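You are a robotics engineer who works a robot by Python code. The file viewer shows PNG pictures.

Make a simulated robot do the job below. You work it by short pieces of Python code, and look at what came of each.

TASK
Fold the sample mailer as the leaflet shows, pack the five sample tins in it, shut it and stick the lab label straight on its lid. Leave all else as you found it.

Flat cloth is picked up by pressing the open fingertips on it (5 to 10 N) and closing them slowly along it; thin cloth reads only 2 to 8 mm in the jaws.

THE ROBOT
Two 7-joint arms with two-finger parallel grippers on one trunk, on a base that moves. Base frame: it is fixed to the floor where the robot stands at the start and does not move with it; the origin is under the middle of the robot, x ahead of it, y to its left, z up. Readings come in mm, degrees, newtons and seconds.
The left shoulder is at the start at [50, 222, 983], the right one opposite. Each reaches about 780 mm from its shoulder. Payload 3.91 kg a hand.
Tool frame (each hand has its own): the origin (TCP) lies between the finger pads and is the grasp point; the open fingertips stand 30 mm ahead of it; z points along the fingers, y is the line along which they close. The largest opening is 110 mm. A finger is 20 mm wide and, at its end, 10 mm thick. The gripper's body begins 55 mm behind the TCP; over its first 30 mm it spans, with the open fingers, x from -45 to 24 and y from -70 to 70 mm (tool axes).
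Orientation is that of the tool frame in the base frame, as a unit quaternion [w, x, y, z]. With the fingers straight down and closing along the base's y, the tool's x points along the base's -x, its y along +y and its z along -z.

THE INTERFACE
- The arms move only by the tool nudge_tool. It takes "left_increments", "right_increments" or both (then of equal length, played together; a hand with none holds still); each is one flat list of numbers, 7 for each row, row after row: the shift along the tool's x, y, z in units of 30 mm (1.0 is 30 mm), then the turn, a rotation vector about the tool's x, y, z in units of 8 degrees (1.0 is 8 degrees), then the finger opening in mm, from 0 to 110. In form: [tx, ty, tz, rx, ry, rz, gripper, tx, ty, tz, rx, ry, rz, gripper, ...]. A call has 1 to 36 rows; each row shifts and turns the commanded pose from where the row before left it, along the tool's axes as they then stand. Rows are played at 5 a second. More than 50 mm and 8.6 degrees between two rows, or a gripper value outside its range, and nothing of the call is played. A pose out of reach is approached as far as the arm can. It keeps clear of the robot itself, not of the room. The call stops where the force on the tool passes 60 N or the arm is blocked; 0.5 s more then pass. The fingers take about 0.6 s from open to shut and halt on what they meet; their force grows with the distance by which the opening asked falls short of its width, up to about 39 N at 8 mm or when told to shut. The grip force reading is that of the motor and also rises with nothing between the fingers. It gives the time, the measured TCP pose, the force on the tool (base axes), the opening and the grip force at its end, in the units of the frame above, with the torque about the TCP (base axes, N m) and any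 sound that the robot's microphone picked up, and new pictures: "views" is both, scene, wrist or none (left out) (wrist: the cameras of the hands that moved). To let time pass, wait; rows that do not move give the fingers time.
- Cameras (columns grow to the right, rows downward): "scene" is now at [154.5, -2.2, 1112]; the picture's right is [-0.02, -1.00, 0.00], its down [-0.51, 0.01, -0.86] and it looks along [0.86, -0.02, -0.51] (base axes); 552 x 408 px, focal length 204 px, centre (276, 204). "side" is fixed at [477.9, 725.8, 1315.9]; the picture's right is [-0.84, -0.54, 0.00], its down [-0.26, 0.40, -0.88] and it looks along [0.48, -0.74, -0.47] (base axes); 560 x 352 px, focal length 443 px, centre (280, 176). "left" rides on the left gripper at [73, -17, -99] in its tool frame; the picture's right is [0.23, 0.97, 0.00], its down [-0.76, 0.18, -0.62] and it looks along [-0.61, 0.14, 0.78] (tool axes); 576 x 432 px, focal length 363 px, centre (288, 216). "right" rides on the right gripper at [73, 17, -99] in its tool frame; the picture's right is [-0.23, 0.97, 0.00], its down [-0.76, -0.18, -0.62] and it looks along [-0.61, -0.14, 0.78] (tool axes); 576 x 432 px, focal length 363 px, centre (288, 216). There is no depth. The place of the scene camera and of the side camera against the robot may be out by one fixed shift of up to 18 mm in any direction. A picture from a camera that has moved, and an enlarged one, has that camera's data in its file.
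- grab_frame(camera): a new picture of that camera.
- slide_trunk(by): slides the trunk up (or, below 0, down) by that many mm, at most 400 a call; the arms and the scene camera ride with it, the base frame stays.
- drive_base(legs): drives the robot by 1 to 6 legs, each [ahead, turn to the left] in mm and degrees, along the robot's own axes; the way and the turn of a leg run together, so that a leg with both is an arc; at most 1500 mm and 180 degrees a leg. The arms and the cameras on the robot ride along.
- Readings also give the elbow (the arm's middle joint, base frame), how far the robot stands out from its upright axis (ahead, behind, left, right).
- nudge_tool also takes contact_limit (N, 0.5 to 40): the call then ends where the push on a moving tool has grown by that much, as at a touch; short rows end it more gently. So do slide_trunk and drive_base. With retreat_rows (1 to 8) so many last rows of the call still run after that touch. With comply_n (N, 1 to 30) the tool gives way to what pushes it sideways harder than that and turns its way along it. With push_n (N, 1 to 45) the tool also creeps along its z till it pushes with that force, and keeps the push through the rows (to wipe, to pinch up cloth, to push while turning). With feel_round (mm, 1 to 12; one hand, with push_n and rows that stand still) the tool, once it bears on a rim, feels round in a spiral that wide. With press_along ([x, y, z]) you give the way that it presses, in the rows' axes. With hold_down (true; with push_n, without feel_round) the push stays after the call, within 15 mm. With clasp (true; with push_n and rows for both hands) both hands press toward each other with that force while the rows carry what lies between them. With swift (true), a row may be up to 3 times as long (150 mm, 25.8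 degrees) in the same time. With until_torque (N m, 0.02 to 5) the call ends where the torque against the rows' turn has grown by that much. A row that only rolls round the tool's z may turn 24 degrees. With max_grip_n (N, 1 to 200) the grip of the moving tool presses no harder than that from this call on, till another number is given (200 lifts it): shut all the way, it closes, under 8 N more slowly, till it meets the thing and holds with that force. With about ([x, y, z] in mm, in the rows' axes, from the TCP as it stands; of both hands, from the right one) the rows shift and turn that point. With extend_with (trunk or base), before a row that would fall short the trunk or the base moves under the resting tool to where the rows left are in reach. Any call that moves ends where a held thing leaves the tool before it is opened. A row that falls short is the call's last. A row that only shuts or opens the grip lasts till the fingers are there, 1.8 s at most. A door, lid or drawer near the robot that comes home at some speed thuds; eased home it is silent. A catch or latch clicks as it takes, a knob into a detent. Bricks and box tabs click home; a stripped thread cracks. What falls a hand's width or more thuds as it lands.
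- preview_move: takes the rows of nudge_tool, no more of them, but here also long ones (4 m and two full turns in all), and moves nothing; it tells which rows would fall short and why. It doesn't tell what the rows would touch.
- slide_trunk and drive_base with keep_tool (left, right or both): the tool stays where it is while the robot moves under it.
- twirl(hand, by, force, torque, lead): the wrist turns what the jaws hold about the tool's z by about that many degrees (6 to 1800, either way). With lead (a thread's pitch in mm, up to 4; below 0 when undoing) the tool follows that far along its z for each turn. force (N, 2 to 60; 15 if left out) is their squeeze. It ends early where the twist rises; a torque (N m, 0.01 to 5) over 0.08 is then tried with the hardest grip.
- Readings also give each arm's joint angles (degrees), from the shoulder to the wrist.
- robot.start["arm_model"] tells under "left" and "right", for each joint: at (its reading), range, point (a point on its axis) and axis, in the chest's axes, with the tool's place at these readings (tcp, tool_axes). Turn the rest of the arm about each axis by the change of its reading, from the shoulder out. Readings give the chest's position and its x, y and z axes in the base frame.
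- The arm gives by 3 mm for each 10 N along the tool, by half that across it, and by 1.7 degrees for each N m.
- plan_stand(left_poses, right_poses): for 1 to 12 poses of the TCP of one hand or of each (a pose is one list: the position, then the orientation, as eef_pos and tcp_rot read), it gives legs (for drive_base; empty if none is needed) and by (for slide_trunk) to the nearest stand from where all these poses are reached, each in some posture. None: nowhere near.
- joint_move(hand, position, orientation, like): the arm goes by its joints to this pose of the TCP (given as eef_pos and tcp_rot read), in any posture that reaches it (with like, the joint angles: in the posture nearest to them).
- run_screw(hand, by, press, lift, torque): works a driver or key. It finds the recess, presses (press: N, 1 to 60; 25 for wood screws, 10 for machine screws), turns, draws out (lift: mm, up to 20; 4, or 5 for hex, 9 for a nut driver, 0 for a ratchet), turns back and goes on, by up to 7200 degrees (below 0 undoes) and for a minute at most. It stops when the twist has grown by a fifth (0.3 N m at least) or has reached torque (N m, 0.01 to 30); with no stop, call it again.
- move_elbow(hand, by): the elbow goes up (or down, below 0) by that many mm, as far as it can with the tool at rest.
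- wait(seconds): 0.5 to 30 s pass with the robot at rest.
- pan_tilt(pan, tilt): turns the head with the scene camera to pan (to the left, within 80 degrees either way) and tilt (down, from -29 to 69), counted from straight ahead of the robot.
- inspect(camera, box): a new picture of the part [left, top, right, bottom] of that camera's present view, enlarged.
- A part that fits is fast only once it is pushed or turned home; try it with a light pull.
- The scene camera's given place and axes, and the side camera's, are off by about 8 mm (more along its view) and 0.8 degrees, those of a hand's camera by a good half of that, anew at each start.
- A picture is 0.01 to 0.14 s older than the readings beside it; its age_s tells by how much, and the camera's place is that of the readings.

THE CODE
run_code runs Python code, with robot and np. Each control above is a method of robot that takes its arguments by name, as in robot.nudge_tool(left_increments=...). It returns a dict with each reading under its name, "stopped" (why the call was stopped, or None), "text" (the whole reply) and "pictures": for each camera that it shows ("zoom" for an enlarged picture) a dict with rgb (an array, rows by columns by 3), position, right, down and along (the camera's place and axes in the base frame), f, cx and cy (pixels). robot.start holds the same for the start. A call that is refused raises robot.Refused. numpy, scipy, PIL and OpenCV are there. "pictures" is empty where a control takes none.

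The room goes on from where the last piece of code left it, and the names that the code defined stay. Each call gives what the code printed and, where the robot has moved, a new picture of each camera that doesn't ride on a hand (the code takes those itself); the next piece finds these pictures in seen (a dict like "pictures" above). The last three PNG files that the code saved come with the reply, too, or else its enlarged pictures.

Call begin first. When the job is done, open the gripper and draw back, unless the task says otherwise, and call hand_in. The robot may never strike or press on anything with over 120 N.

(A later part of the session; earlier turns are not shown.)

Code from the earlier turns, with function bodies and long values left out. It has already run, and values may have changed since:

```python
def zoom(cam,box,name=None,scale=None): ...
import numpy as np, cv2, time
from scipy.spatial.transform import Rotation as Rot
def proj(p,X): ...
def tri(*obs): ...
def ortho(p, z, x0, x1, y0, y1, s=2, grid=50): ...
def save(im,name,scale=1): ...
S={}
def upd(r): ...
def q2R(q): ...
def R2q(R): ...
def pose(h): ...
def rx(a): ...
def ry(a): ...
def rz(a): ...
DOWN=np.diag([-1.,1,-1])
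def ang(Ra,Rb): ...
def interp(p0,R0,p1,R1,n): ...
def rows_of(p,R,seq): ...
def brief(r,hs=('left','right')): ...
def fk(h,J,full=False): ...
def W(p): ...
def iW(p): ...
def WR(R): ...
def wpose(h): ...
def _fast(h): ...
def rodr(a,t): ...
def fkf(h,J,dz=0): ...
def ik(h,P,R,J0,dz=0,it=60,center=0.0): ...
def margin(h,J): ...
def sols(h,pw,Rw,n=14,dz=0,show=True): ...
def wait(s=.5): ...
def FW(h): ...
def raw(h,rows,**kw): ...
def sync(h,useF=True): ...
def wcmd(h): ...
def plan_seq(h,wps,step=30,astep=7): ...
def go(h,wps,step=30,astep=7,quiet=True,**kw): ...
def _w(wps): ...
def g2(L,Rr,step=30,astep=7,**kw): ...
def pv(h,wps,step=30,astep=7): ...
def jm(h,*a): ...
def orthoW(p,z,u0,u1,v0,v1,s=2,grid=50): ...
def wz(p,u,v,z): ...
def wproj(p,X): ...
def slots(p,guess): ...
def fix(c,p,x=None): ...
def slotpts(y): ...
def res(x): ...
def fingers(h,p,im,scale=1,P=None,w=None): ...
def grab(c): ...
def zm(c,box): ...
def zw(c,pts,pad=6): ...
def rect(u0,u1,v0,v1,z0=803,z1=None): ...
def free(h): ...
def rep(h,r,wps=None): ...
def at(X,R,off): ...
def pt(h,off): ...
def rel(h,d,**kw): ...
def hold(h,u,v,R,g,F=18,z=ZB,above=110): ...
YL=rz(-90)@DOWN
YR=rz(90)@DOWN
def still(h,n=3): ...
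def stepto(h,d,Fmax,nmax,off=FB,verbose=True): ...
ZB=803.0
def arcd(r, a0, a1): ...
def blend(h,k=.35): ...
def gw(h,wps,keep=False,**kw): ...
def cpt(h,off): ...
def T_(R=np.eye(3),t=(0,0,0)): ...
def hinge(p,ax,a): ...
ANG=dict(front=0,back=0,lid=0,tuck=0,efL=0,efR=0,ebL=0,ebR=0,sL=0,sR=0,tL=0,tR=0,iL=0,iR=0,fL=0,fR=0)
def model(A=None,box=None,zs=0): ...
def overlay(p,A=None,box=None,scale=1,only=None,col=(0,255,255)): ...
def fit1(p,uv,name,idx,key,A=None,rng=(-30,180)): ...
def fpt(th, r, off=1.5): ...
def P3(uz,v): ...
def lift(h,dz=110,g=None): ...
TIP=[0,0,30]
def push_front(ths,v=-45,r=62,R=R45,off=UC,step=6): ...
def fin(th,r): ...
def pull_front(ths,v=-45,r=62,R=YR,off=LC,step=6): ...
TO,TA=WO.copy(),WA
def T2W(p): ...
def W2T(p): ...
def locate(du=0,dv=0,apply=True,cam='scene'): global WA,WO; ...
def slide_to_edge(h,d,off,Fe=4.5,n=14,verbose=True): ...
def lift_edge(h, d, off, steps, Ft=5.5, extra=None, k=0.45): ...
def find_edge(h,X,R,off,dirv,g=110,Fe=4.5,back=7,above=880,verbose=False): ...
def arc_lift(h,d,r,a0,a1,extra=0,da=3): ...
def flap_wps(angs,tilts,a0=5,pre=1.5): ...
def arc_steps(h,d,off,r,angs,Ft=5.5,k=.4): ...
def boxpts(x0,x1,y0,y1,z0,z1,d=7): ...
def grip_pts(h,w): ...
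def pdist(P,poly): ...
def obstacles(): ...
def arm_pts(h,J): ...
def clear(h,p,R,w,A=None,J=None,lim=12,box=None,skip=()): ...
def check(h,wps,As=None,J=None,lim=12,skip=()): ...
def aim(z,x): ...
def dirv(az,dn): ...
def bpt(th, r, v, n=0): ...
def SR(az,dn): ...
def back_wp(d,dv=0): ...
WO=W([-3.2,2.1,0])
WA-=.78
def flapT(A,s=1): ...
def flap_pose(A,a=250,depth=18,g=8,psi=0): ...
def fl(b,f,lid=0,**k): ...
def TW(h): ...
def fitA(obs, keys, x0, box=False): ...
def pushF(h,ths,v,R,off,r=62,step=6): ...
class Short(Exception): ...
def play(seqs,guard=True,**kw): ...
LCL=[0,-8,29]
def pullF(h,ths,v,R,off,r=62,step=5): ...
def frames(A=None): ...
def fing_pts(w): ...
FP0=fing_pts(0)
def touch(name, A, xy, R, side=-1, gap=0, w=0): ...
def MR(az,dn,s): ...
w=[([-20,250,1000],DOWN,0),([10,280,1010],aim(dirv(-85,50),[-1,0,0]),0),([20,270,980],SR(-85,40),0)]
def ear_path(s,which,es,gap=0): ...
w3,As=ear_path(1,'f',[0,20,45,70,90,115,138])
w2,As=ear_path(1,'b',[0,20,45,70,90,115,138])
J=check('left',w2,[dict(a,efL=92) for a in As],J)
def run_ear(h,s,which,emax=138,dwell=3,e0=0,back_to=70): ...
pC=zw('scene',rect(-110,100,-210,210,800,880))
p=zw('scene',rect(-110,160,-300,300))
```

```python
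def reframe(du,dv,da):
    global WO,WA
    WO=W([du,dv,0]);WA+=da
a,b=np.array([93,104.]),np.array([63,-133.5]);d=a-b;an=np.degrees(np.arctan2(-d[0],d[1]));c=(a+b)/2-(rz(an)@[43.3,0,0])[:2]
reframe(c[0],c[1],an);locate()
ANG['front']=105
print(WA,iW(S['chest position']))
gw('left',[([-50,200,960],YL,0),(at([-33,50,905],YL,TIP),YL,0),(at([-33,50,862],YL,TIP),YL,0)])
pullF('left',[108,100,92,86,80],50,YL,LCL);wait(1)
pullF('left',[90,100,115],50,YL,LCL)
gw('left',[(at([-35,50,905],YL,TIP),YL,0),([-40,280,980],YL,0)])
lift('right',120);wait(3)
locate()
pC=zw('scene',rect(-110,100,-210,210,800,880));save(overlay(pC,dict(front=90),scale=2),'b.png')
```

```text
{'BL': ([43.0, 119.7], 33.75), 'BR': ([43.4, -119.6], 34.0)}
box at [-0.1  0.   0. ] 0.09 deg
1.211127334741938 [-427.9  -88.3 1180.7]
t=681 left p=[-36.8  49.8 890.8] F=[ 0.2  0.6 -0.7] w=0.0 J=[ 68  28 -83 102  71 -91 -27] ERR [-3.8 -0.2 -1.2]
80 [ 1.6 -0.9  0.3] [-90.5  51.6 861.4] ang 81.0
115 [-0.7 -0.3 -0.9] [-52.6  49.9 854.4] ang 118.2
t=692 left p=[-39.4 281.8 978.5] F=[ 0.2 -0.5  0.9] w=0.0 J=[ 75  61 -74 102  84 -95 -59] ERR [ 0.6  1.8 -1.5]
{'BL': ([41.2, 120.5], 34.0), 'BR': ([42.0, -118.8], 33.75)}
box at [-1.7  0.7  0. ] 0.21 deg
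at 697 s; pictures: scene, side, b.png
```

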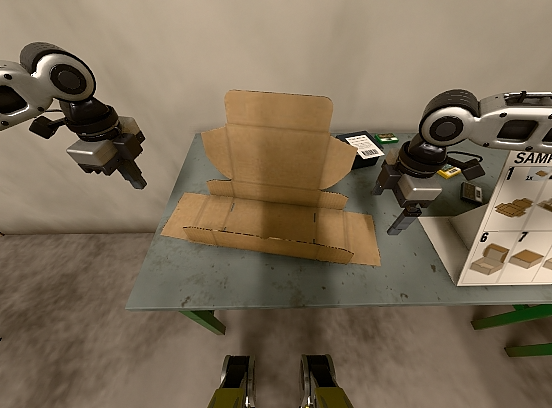

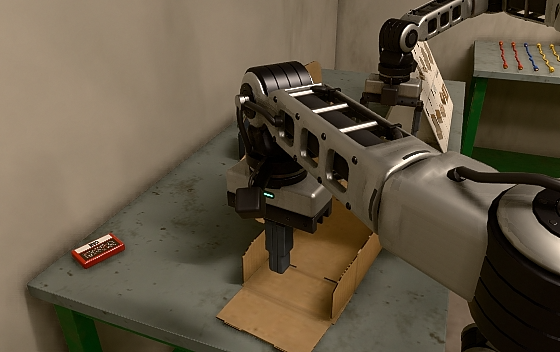

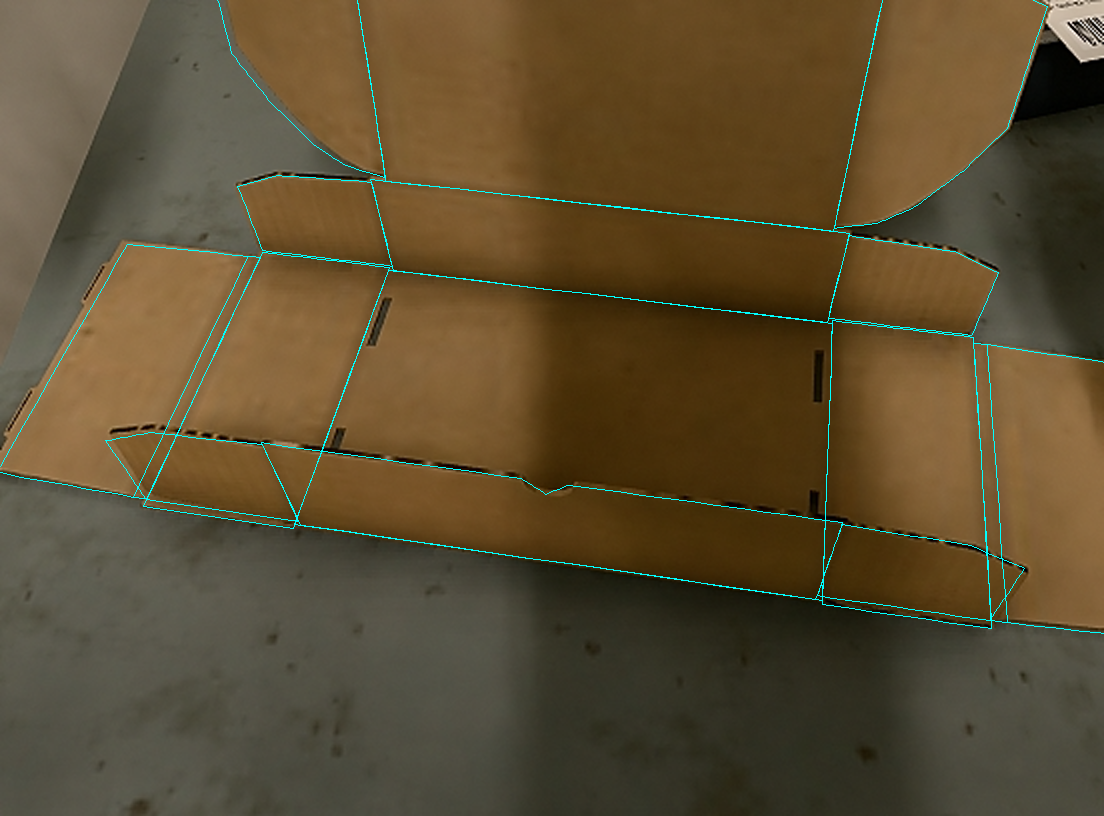

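```python
ANG.update(front=90,efL=4)
def hold_in(h,u,v,F=25,g=110,frm=True):
    R=YR if h=='right' else YL
    if frm: gw(h,[(at([-3,v,905],R,TIP),R,g)],quiet=True)
    gw(h,[(at([-3 if frm else u,v,812],R,TIP),R,g)],quiet=True,step=15)
    gw(h,[(at([u,v,807],R,TIP),R,g)],quiet=True,step=3)
    r=raw(h,[[0,0,0,0,0,0,g]]*6,push_n=F,hold_down=True);rep(h,r);sync(h)
def lean(d,a):
    d=np.array([d[0],d[1],0.]);d/=np.linalg.norm(d)
    return Rot.from_rotvec(np.radians(a)*np.cross([0,0,-1],d)).as_matrix()
def ear_path(s,which,es,gap=0):
    n=('ef' if which=='f' else 'eb')+('L' if s>0 else 'R');out=[];As=[]
    for e in es:
        t=np.radians(e)
        if which=='f': R=lean([np.cos(t),-s*np.sin(t)],16)@rz(-70*s)@DOWN;xy=(-81-np.interp(e,[40,100],[19,26]),s*(123+60))
        else: R=aim(dirv(s*np.interp(e,[0,50,140],[-102,-88,-70]),np.interp(e,[0,60,140],[38,42,50])),[-1,0,0]);xy=(81+np.interp(e,[0,90],[26,28]),s*(123+58))
        out.append(touch(n,{n:e},xy,R,gap=gap));As.append({n:e})
    return out,As
w3,As=ear_path(1,'f',[0,20,45,70,90,115,138]);J=check('left',w3,As)
w2,As=ear_path(1,'b',[0,20,45,70,90,115,138]);J=check('left',w2,[dict(a,efL=92) for a in As],J)
check('right',[(at([-3,-70,905],YR,TIP),YR,110),(at([-9,-70,803],YR,TIP),YR,110),(at([9,-70,803],YR,TIP),YR,110)])
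hold_in('right',-8.5,-72)
```

```text
0 [-101.  183.  849.] J [ 52  62 -81 126  47 -72 -10]  ['fing-efL -1']
1 [-80. 186. 849.] J [ 50  62 -76 121  55 -67 -18]  ['fing-efL -1']
2 [-53. 180. 850.] J [ 52  58 -74 112  66 -66 -26]  ['fing-efL -1']
3 [-31. 162. 853.] J [ 55  52 -73 103  75 -70 -31]  ['fing-efL 0']
4 [-21. 143. 855.] J [ 59  46 -75  97  81 -74 -32]  ['fing-efL -1']
5 [-18. 117. 856.] J [ 64  39 -80  91  85 -79 -30]  ['fing-efL -1']
6 [-26.  92. 856.] J [ 68  34 -86  89  88 -82 -25]  ['fing-efL -1']
0 [ 97. 204. 846.] J [  83   -9  -61    2   97 -107  -57] IKERR 230 54 ['fing-ebL -0', 'arm-tuck -15']
1 [ 75. 205. 847.] J [ 67  14 -45   2  93 -97 -30]  ['fing-ebL -1']
2 [ 47. 194. 848.] J [ 65  14 -38   2  88 -97 -31] IKERR 25 7 ['fing-ebL -1', 'body-fL 11']
3 [ 27. 173. 849.] J [ 64  13 -33   2  84 -97 -32] IKERR 46 12 ['fing-ebL -1']
4 [ 19. 151. 850.] J [ 64  11 -31   2  81 -95 -30] IKERR 59 16 ['fing-ebL -1']
5 [ 19. 126. 851.] J [ 64   7 -29   2  78 -92 -28] IKERR 70 19 ['fing-efL 11', 'fing-ebL -1']
6 [ 28. 105. 852.] J [ 66   4 -29   2  75 -89 -25] IKERR 75 20 ['fing-ebL -1', 'wrist-fL 8']
0 [ -3. -70. 935.] J [ 87  23 -98  98  86 -82  -5]  []
1 [ -9. -70. 833.] J [ 71  21 -97  92  72 -78  -7]  ['fing-table 3', 'fing-floor 0', 'fing-front 1', 'body-front 10']
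2 [  9. -70. 833.] J [ 70  20 -94  88  71 -79 -11]  ['fing-table 3', 'fing-floor 0', 'fing-back -0', 'fing-lid 0', 'body-back 11', 'body-lid 1']
t=703 right p=[ -8.3 -70.3 832.9] F=[-0.6 -5.8 24.9] w=109.6 J=[  82   19 -109   92   81  -69   -5]
at 703 s; pictures: scene, side
```

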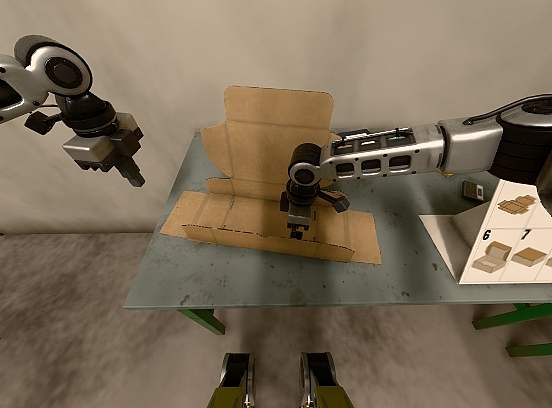

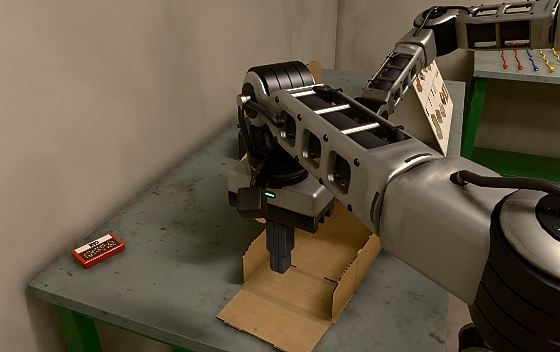

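```python
def run_ear(h,s,which,emax=138,dwell=3,e0=0,back_to=70,Fmax=6):
    w,_=ear_path(s,which,[e0],gap=10);st=w[0]
    pre=st[0]+([0,0,85] if which=='f' else -st[1][:,2]*55)
    gw(h,[(pre,st[1],0)],quiet=True);gw(h,[st],step=15,quiet=True)
    e=e0;ok=True
    for e1 in [x for x in(24,56,96) if x>e0]+[emax]:
        w,_=ear_path(s,which,np.linspace(e,e1,int(np.ceil((e1-e)/8))+1));gw(h,w,keep=True,step=9,astep=4,quiet=True);e=e1
        print('  e',e,FW(h))
        if np.linalg.norm(FW(h))>Fmax: ok=False;break
    if not ok: return False
    wait(dwell)
    w,_=ear_path(s,which,list(np.arange(emax-10,back_to-1,-10)));gw(h,w,keep=True,step=12,astep=4,quiet=True)
    p,R=wcmd(h);gw(h,[(p+([0,15*s,80] if which=='f' else -R[:,2]*70),R)],quiet=True);return True
gw('left',[([-100,220,970],rz(-70)@DOWN,0)],quiet=True)
if run_ear('left',1,'f'):
    gw('left',[([-40,290,980],rz(-40)@DOWN,0)],quiet=True);wait(5)
pC=zw('scene',rect(-110,100,-210,210,800,880));save(overlay(pC,dict(efL=90),scale=2),'b.png')
```

```text
e 24 [-0.4  1.1  0.7]
  e 56 [-0.9  1.2 -1.2]
  e 96 [-0.2  0.5  0.1]
  e 138 [-0.4  1.5  0.2]
at 728 s; pictures: scene, side, b.png
```

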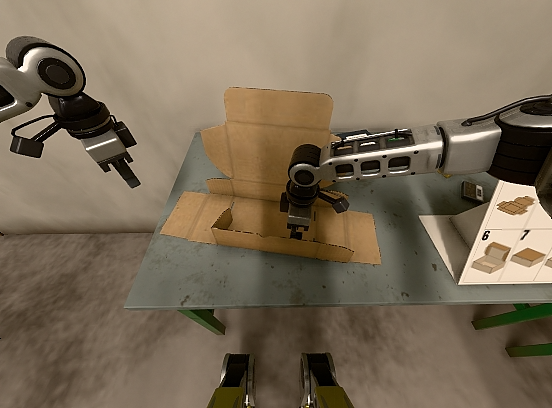

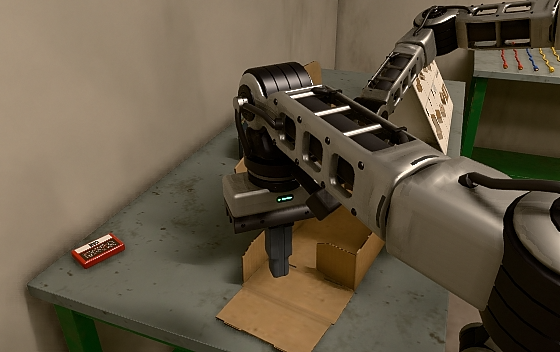

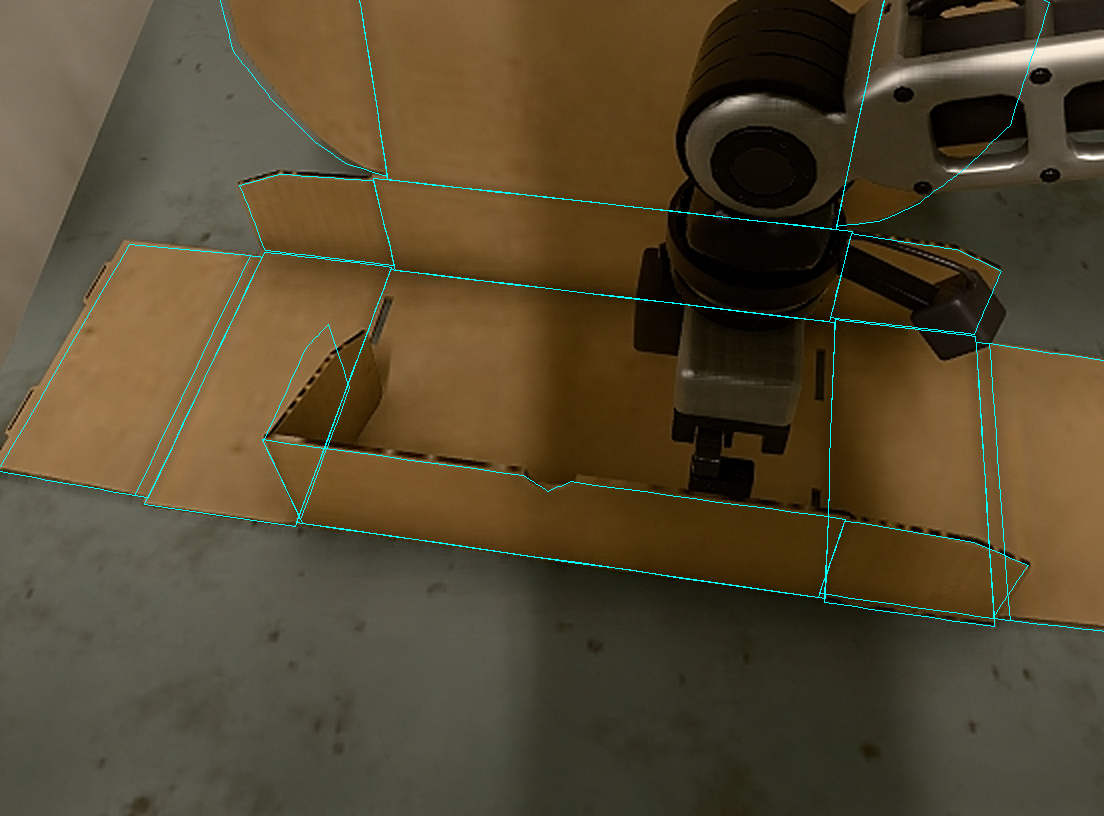

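```python
ANG.update(efL=102)
def unhold(h,dz=6):
    sync(h);p,R=wcmd(h);pm=wpose(h)[0];gw(h,[([p[0],p[1],pm[2]+dz],R)],keep=True,quiet=True,step=8);blend(h,.6)
unhold('right')
gw('right',[(at([0,-72,809],YR,TIP),YR,110)],quiet=True,step=4)
r=upd(robot.slide_trunk(by=-60,keep_tool='both'));sync('left',False);sync('right',False);rep('right',r)
hold_in('right',7.5,-72,frm=False)
def ear_path(s,which,es,gap=0):
    n=('ef' if which=='f' else 'eb')+('L' if s>0 else 'R');out=[];As=[]
    for e in es:
        t=np.radians(e)
        if which=='f': R=lean([np.cos(t),-s*np.sin(t)],16)@rz(-70*s)@DOWN;xy=(-81-np.interp(e,[40,100],[19,26]),s*(123+60))
        else: R=aim(dirv(s*np.interp(e,[0,50,140],[-90,-85,-68]),np.interp(e,[0,60,140],[42,44,50])),[-1,0,0]);xy=(81+np.interp(e,[0,90],[26,28]),s*(123+58))
        out.append(touch(n,{n:e},xy,R,gap=gap));As.append({n:e})
    return out,As
w2,As=ear_path(1,'b',[0,20,45,70,90,115,134]);st=ear_path(1,'b',[0],gap=10)[0][0]
J=check('left',[([40,290,960],st[1],0),(st[0]-st[1][:,2]*55,st[1],0),st]+w2,[{},{},{}]+As)
```

```text
t=731 right p=[ -0.7 -71.1 838. ] F=[0.3 0.2 0.5] w=109.8 J=[  88   21 -105   96   86  -75   -5]
t=734 right p=[  8.8 -73.2 833.4] F=[-3.3 -5.4 25.6] w=109.8 J=[  87   21 -105   93   86  -74   -8]
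0 [ 40 290 960] J [ 72  49 -62  55 121 -98  -1]  []
1 [102. 244. 885.] J [ 71  28 -57  27 108 -97 -13]  []
2 [102. 203. 848.] J [ 64  27 -53  34 105 -91  -9]  ['fing-ebL 10']
3 [ 92. 203. 848.] J [ 62  30 -52  41 105 -90  -6]  ['fing-ebL -0']
4 [ 72. 204. 848.] J [ 57  36 -51  55 106 -87   0]  ['fing-ebL -1']
5 [ 46. 194. 849.] J [ 51  42 -50  69 106 -81   6]  ['fing-ebL -1', 'body-fL 7']
6 [ 26. 173. 850.] J [ 46  46 -49  82 103 -75  13]  ['fing-ebL -1']
7 [ 18. 151. 851.] J [ 45  47 -49  90  99 -70  19]  ['fing-ebL -1']
8 [ 19. 126. 851.] J [ 45  47 -51  95  92 -66  27]  ['fing-ebL -1']
9 [ 25. 108. 852.] J [ 47  45 -54  97  87 -64  32]  ['fing-ebL -1']
at 734 s; pictures: scene, side
```

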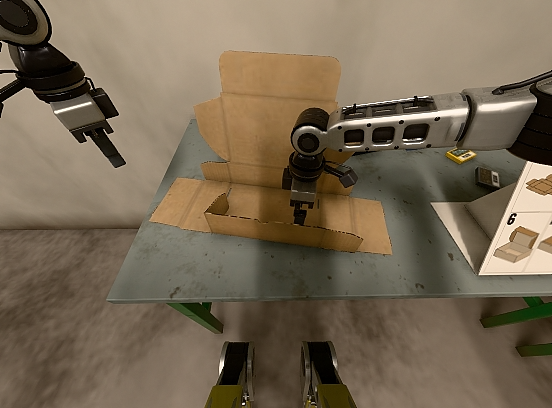

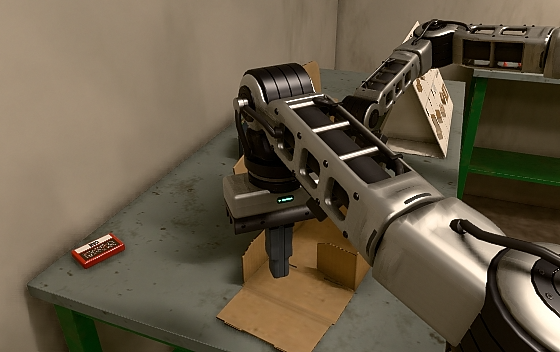

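```python
gw('left',[([40,290,960],st[1],0)])
if run_ear('left',1,'b',emax=135):
    gw('left',[([-30,300,980],rz(-40)@DOWN,0)],quiet=True);wait(5)
pC=zw('scene',rect(-110,100,-210,210,800,880));save(overlay(pC,dict(ebL=95,efL=95),scale=2),'b.png')
```

```text
t=736 left p=[ 39.4 291.  959. ] F=[ 0.8 -0.2 -0.7] w=0.0 J=[ 72  49 -61  55 119 -98  -1]
  e 24 [ 1.8  2.2 -1.1]
  e 56 [ 1.3 -0.3 -0.9]
  e 96 [0.1 0.5 0. ]
  e 135 [0.  0.8 0.2]
at 760 s; pictures: scene, side, b.png
```

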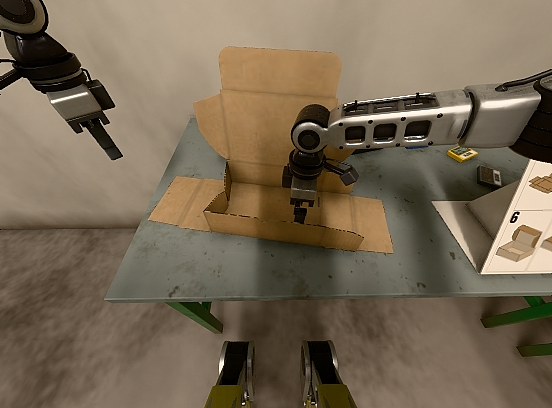

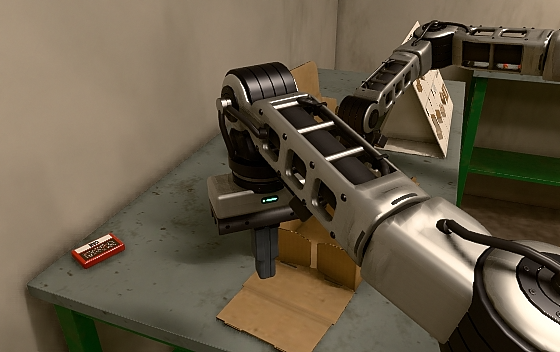

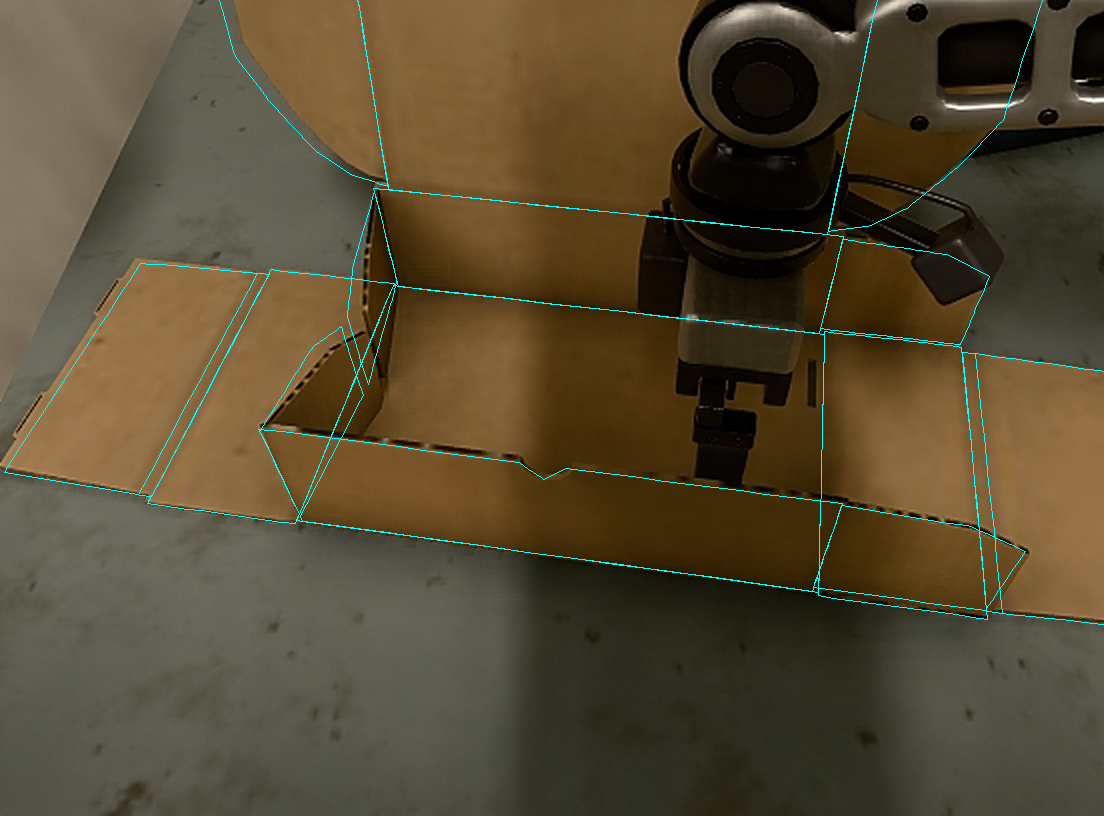

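```python
ANG.update(efL=101,ebL=101)
unhold('right');gw('right',[(at([-2,-72,905],YR,TIP),YR,110),([-40,-190,1000],YR,0)],quiet=True)
print({k:np.round(v).tolist() for k,v in obstacles().items()}, W2T([0,0,0]),WA-TA)
w3,As=ear_path(-1,'f',[0,20,45,70,90,115,130]);J=check('right',w3,As)
w2,As=ear_path(-1,'b',[0,20,45,70,90,115,130]);st=ear_path(-1,'b',[0],gap=10)[0][0]
J=check('right',[(st[0]-st[1][:,2]*55,st[1],0),st]+w2,[{},{}]+As,J)
```

```text
{'leaf': [[-94.0, -440.0, 800.0], [51.0, -415.0, 1060.0], [107.0, -821.0, 1060.0], [-38.0, -841.0, 800.0]], 'leafside': [[-94.0, -440.0, 800.0], [51.0, -415.0, 1060.0], [88.0, -408.0, 800.0]], 'wall': [[363.0, 628.0, 700.0], [363.0, 628.0, 1600.0], [580.0, -856.0, 1600.0], [580.0, -856.0, 700.0]], 'disp': [[254.0, -220.0, 872.0], [348.0, -171.0, 872.0], [391.0, -261.0, 872.0], [297.0, -310.0, 872.0]]} [-31.3  27.8   0. ] -7.919405056397633
0 [-101. -183.  849.] J [  82   45 -105  140   55  -86   38]  ['fing-efR -1']
1 [ -80. -186.  849.] J [ 75  52 -96 138  55 -81  28]  ['fing-efR -1']
2 [ -53. -180.  850.] J [ 71  55 -89 131  61 -75  17]  ['fing-efR -1']
3 [ -31. -162.  853.] J [ 70  52 -84 123  71 -73  10]  ['fing-efR 0']
4 [ -21. -143.  855.] J [ 70  47 -83 116  79 -74   6]  ['fing-efR -1']
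5 [ -18. -117.  856.] J [ 73  40 -84 107  86 -77   4]  ['fing-efR -1']
6 [ -22. -100.  856.] J [ 75  35 -86 103  90 -79   5]  ['fing-efR -1', 'body-lid 11']
0 [ 102. -244.  885.] J [ 54  57 -58  83 115 -68  21]  ['body-leafside 37', 'wrist-leaf 11', 'wrist-leafside 1', 'arm-leaf -51', 'arm-leafside -54']
1 [ 102. -203.  848.] J [ 48  49 -52  82 106 -66  23]  ['fing-ebR 10', 'wrist-leafside 14', 'arm-leaf -35', 'arm-leafside -35']
2 [  92. -203.  848.] J [ 43  49 -47  85 103 -67  25]  ['fing-ebR -0', 'wrist-leafside 10', 'arm-leaf -30', 'arm-leafside -30']
3 [  72. -204.  848.] J [ 39  51 -44  93 100 -65  29]  ['fing-ebR -1', 'wrist-leaf 30', 'wrist-leafside 4', 'arm-leaf -25', 'arm-leafside -25']
4 [  46. -194.  849.] J [ 34  54 -43 101  96 -61  35]  ['fing-ebR -1', 'body-fR 7', 'wrist-leaf 30', 'wrist-leafside 20', 'arm-leaf -5', 'arm-leafside -5']
5 [  26. -173.  850.] J [ 33  55 -45 109  87 -57  45]  ['fing-ebR -1', 'arm-leaf 20', 'arm-leafside 20']
6 [  18. -151.  851.] J [ 35  53 -48 113  78 -56  54]  ['fing-ebR -1', 'arm-leaf 38', 'arm-leafside 38']
7 [  19. -126.  851.] J [ 38  49 -52 115  68 -57  64]  ['fing-ebR -1']
8 [  23. -112.  852.] J [ 41  46 -55 114  64 -59  68]  ['fing-ebR -1']
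at 763 s; pictures: scene, side
```

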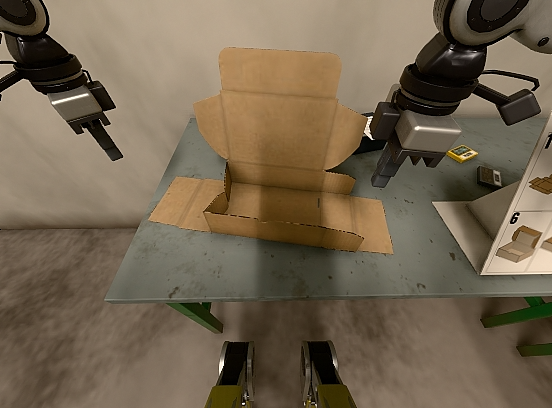

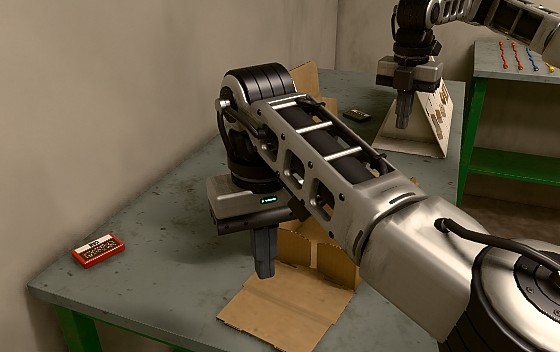

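```python
def carry(h,d,da=0,v=20):
    R=YL if h=='left' else YR
    gw(h,[(at([-81,v,905],R,TIP),R,30)],quiet=True)
    gw(h,[(at([-81,v,842],R,TIP),R,30)],step=15,quiet=True)
    gw(h,[(None,None,0)]*6,keep=True,max_grip_n=15,quiet=True);print('pinch',S[h+'_width'],FW(h))
    p,R=wcmd(h);p1=rz(da)@[p[0],p[1],0]+[d[0],d[1],p[2]]
    gw(h,[(p1,rz(da)@R)],step=10,astep=2,keep=True)
    gw(h,[(None,None,30)]*3,keep=True,max_grip_n=200,quiet=True)
    rel(h,[0,0,70],quiet=True);reframe(d[0],d[1],da)
gw('left',[([-60,200,970],YL,30)],quiet=True)
carry('left',[-28,125],3)
gw('left',[([-40,230,990],YL,30)])
locate();print(W2T([0,0,0]),WA-TA)
pC=zw('scene',rect(-110,100,-290,290,800,880));save(overlay(pC,scale=2),'b.png')
```

```text
pinch 3.2 [-0.8  0.1  0.2]
t=775 left p=[-109.7  141.3  873.4] F=[-0.2 -1.6 -0.8] w=3.2 J=[ 71  52 -80 125  78 -92 -24]
t=779 left p=[-39.8 229.1 993.3] F=[-0.7 -0.8 -1.1] w=29.8 J=[  81   73  -67  103   90 -104  -66] ERR [ 0.2 -0.9  3.3]
{'BR': ([44.6, -118.1], 33.75)}
[-41.8 155.5   0. ] -4.919405056397633
at 779 s; pictures: scene, side, b.png
```

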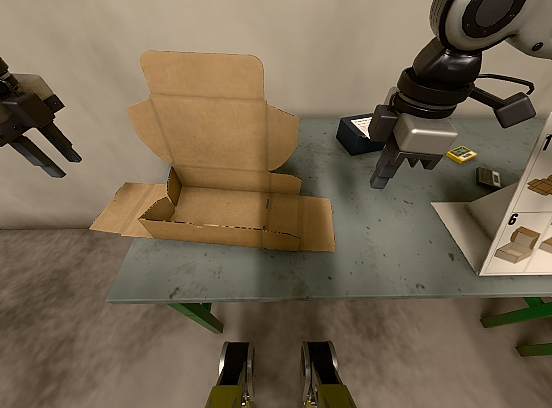

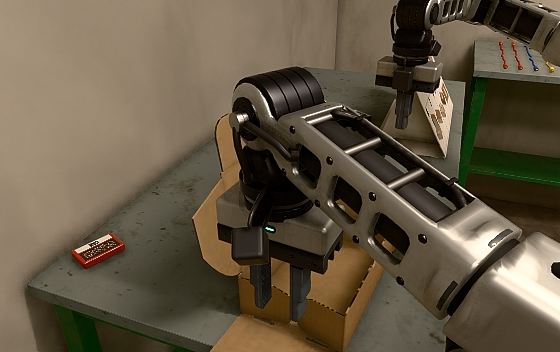

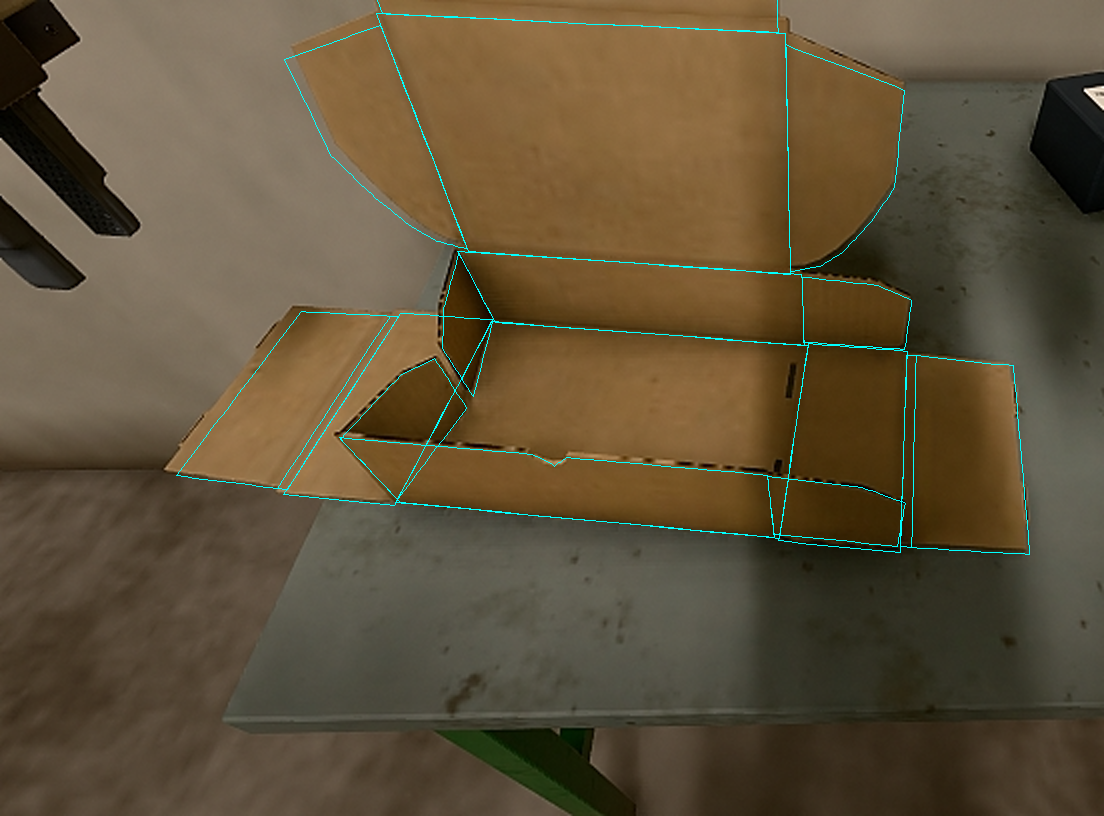

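```python
reframe(1.3,1.5,0);ANG.update(lid=-7,fL=5,fR=1)
w3,As=ear_path(-1,'f',[0,20,45,70,90,115,130]);J=check('right',w3,As)
w2,As=ear_path(-1,'b',[0,20,45,70,90,115,130]);st=ear_path(-1,'b',[0],gap=10)[0][0]
J=check('right',[(st[0]-st[1][:,2]*55,st[1],0),st]+w2,[{},{}]+As,J)
check('left',[(at([-3,72,905],YL,TIP),YL,110),(at([-9,72,803],YL,TIP),YL,110),(at([8,72,803],YL,TIP),YL,110)]);
```

```text
0 [-101. -183.  849.] J [  89   15 -108  125   64  -84   51]  ['fing-efR -1']
1 [ -80. -186.  849.] J [  84   22 -104  125   60  -81   43]  ['fing-efR -1']
2 [ -53. -180.  850.] J [ 79  27 -97 121  62 -76  32]  ['fing-efR -1']
3 [ -31. -162.  853.] J [ 76  27 -91 112  69 -73  23]  ['fing-efR 0']
4 [ -21. -143.  855.] J [ 75  23 -88 105  76 -73  17]  ['fing-efR -1']
5 [ -18. -117.  856.] J [ 75  17 -87  94  85 -76  12]  ['fing-efR -1', 'body-fR 12']
6 [ -22. -100.  856.] J [ 76  12 -88  88  89 -78  11]  ['fing-efR -1', 'body-lid 10']
0 [ 102. -244.  885.] J [ 57  42 -62  87 103 -62  36]  ['arm-leaf 10', 'arm-leafside 10']
1 [ 102. -203.  848.] J [ 53  33 -59  83  96 -60  36]  ['fing-ebR 10', 'arm-leaf 24', 'arm-leafside 24']
2 [  92. -203.  848.] J [ 50  34 -57  85  93 -61  38]  ['fing-ebR -0', 'arm-leaf 26', 'arm-leafside 26']
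3 [  72. -204.  848.] J [ 47  36 -56  93  88 -60  43]  ['fing-ebR -1', 'arm-leaf 28', 'arm-leafside 28']
4 [  46. -194.  849.] J [ 45  38 -57 101  82 -57  52]  ['fing-ebR -1', 'body-fR 7', 'arm-leaf 36', 'arm-leafside 36']
5 [  26. -173.  850.] J [ 45  37 -60 106  72 -56  62]  ['fing-ebR -1']
6 [  18. -151.  851.] J [ 46  33 -63 108  63 -57  71]  ['fing-ebR -1']
7 [  19. -126.  851.] J [ 48  28 -65 107  55 -60  77]  ['fing-ebR -1']
8 [  23. -112.  852.] J [ 50  25 -66 106  52 -62  80]  ['fing-ebR -1']
0 [ -3.  72. 935.] J [ 89  53 -88 107  90 -91 -41]  []
1 [ -9.  72. 833.] J [ 76  52 -91 106  79 -81 -41]  ['fing-table 3', 'fing-floor 0', 'fing-front 1', 'body-front 10']
2 [  8.  72. 833.] J [ 76  50 -90 101  79 -82 -43]  ['fing-table 3', 'fing-floor 0', 'fing-back 1', 'fing-lid 1', 'body-back 11', 'body-lid 2']
at 779 s; pictures: none, as the robot has not moved
```

```python
def rpose():
    x,y,a=S['robot x, y, heading'];return (np.array([x,y,0])-TO)@rz(TA),a-TA
print(rpose())
r=upd(robot.slide_trunk(by=60));sync('left',False);sync('right',False)
r=upd(robot.drive_base(legs=[[-370,0],[0,28],[290,0],[0,-28.8]]));print(r['stopped'],rpose())
```

```text
(array([-462.,   -1.,    0.]), 0.7599999999999998)
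None (array([-588.8,  127.9,    0. ]), -0.8399999999999999)
at 787 s; pictures: scene, side
```

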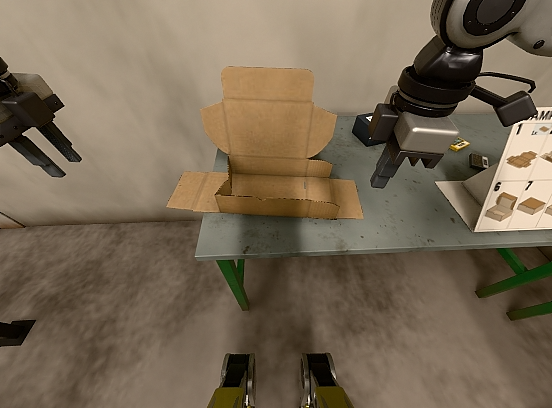

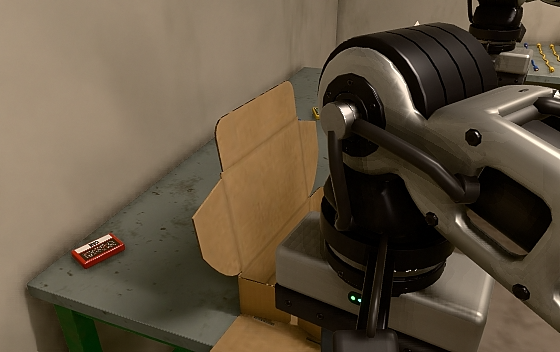

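```python
r=upd(robot.drive_base(legs=[[122,0]]));print(r['stopped'],rpose())
sync('left',False);sync('right',False);print(wpose('left')[0],wpose('right')[0],iW(S['chest position']))
w2,As=ear_path(-1,'b',[0,20,45,70,90,115,130]);st=ear_path(-1,'b',[0],gap=10)[0][0]
J=check('right',[(st[0]-st[1][:,2]*55,st[1],0),st]+w2,[{},{}]+As)
pC=zw('scene',rect(-110,100,-290,290,800,880));save(overlay(pC,scale=2),'b.png')
```

```text
None (array([-467.1,  128.1,    0. ]), -1.0399999999999991)
[ -44.5  342.7 1053.6] [ -48.5 -199.1 1056.6] [-421.8  -65.1 1178.8]
0 [ 102. -244.  885.] J [ 55  49 -66  71 118 -66   9]  []
1 [ 102. -203.  848.] J [ 47  40 -55  69 107 -66  11]  ['fing-ebR 10']
2 [  92. -203.  848.] J [ 43  40 -49  72 102 -68  13]  ['fing-ebR -0']
3 [  72. -204.  848.] J [ 37  43 -45  81  98 -66  18]  ['fing-ebR -1']
4 [  46. -194.  849.] J [ 32  45 -44  90  94 -62  24]  ['fing-ebR -1', 'body-fR 7']
5 [  26. -173.  850.] J [ 30  47 -46  99  86 -57  33]  ['fing-ebR -1']
6 [  18. -151.  851.] J [ 30  46 -48 103  78 -54  41]  ['fing-ebR -1']
7 [  19. -126.  851.] J [ 32  43 -52 105  68 -54  51]  ['fing-ebR -1']
8 [  23. -112.  852.] J [ 34  40 -54 105  63 -55  55]  ['fing-ebR -1']
at 789 s; pictures: scene, side, b.png
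```

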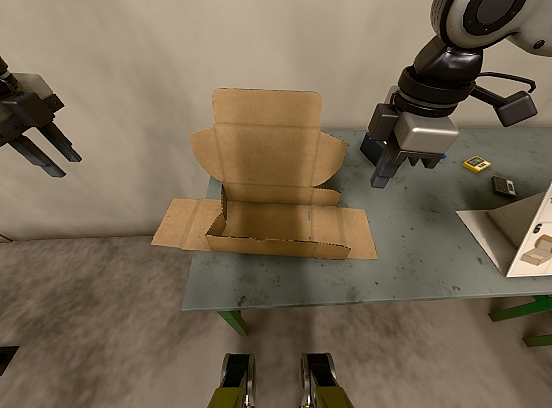

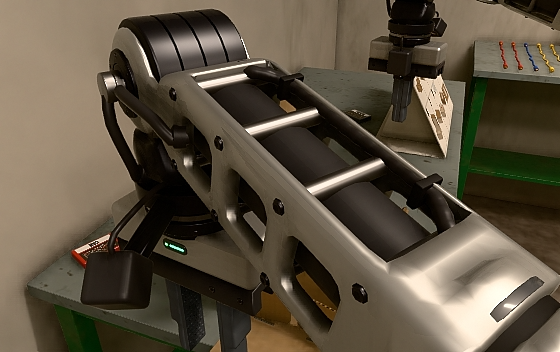

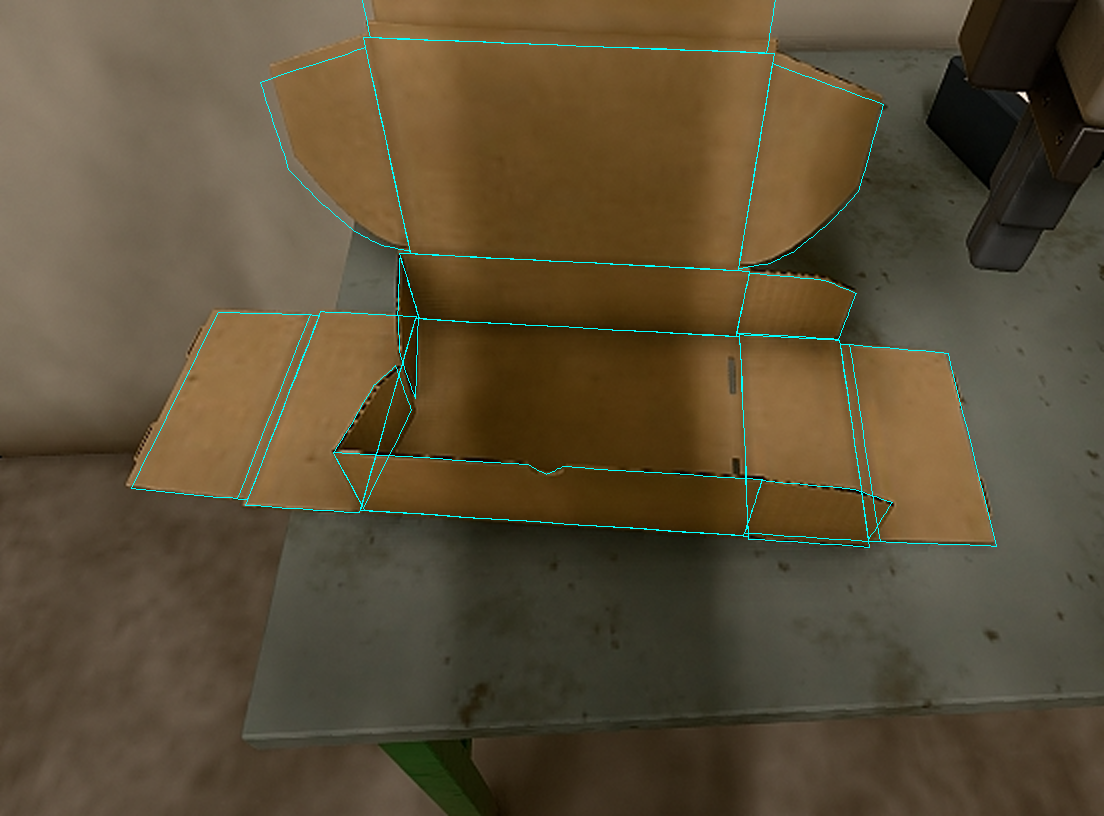

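```python
gw('left',[([-30,180,990],YL,110)],quiet=True)
hold_in('left',-8.5,72)
gw('right',[([-100,-210,970],rz(70)@DOWN,0)],quiet=True)
ok=run_ear('right',-1,'f',emax=129)
if ok:
    unhold('left');hold_in('left',7.5,72,frm=False)
    st=ear_path(-1,'b',[0],gap=10)[0][0]
    gw('right',[([-20,-230,970],rz(20)@DOWN,0),([40,-270,950],st[1],0)])
    if run_ear('right',-1,'b',emax=128):
        gw('right',[([-30,-280,980],rz(40)@DOWN,0)],quiet=True);wait(3)
pC=zw('scene',rect(-110,100,-210,210,800,880));save(overlay(pC,dict(ebR=92,efR=92),scale=2),'b.png')
```

```text
t=796 left p=[ -7.4  72.1 833.5] F=[-5.3  4.7 25.1] w=109.7 J=[ 63  31 -85  95  66 -83 -29]
  e 24 [-1.1 -0.4  0.3]
  e 56 [-0.4 -1.2 -0.9]
  e 96 [ 0.7 -0.7 -0.4]
  e 129 [-0.3 -1.3  0.2]
t=818 left p=[  8.4  71.2 833. ] F=[-5.5  5.1 25.2] w=109.7 J=[ 63  30 -84  91  67 -83 -32]
t=822 right p=[  40.3 -269.   951.8] F=[0.1 0.1 0.1] w=0.0 J=[ 76  66 -92  93 132 -57  10] ERR [0.3 1.  1.8]
  e 24 [ 1.   0.6 -0.4]
  e 56 [ 0.6 -0.2 -0.7]
  e 96 [ 0.2 -1.1  0.1]
  e 128 [-0.1 -0.6  0. ]
at 842 s; pictures: scene, side, b.png
```

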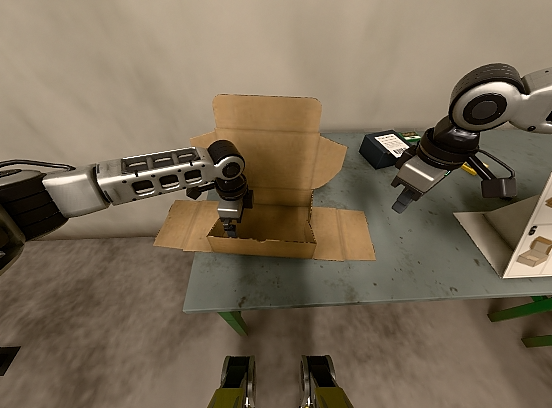

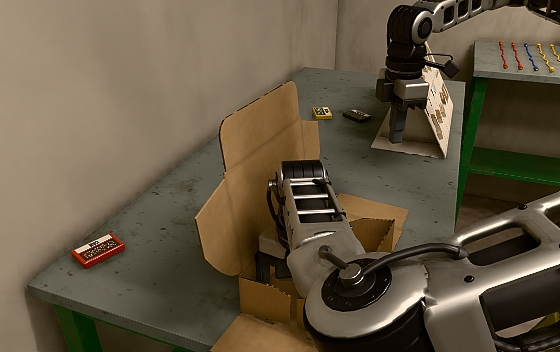

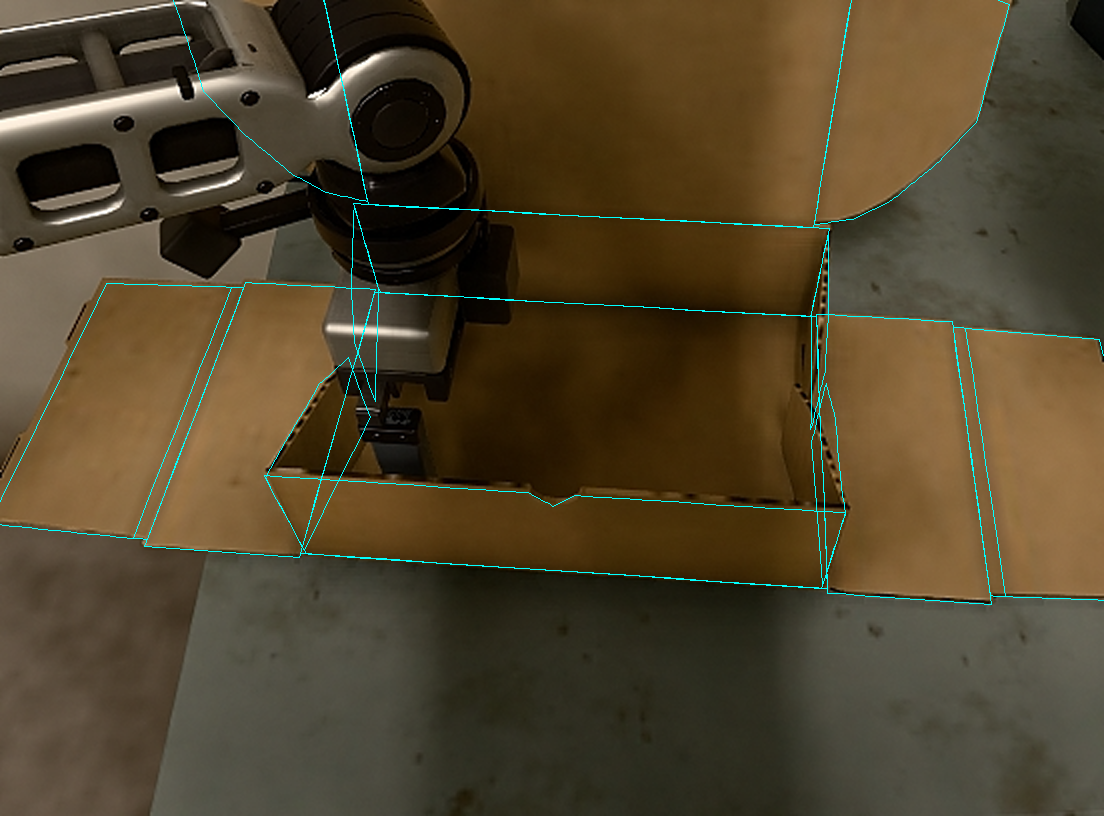

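```python
ANG.update(efR=101,ebR=95)
unhold('left');hold_in('left',0,40,frm=False,F=28)
Rr=rx(3)@DOWN;PR=[0,-55,30]
check('right',[(at([0,-290,900],Rr,PR),Rr,110),(at([0,-290,801],Rr,PR),Rr,110)])
ok=find_edge('right',[0,-282],Rr,PR,[0,1,0],Fe=4.0,back=8,above=900)
if ok: arc_steps('right',[0,1,0],PR,90,[0,2,5,8,12,16,20],Ft=5)
pC=zw('scene',rect(-110,100,-300,0,800,880));save(overlay(pC,scale=2),'b.png')
```

```text
t=846 left p=[  1.7  41.8 832.1] F=[-6.   4.8 28.1] w=110.0 J=[ 63  25 -84  91  66 -85 -28]
0 [   0. -237.  933.] J [ 86  52 -96 111  86 -79  63]  []
1 [   0. -237.  834.] J [ 67  49 -91 104  72 -73  61]  ['fing-table 1', 'fing-sR 4', 'fing-iR 7']
table True [0.1 2.2 3.1] [  -0.  -290.   799.7]
edge True [-0.3 -4.6  1. ] [   0.5 -281.2  800.2] [   0. -277.  800.]
2 [   0.9 -279.7  803.7] [ 0.5 -7.   0.1]
5 [   0.1 -280.1  808.8] [-0.7 -6.6 -0.1]
8 [   2.  -280.7  812.4] [-0.8 -3.9 -0.2]
12 [   0.3 -277.9  818. ] [-0.5 -5.8  0.5]
16 [   0.8 -277.6  825.9] [ 0.6 -7.   0.3]
20 [   0.8 -275.7  830.9] [-1.  -6.7  1. ]
at 878 s; pictures: scene, side, b.png
```

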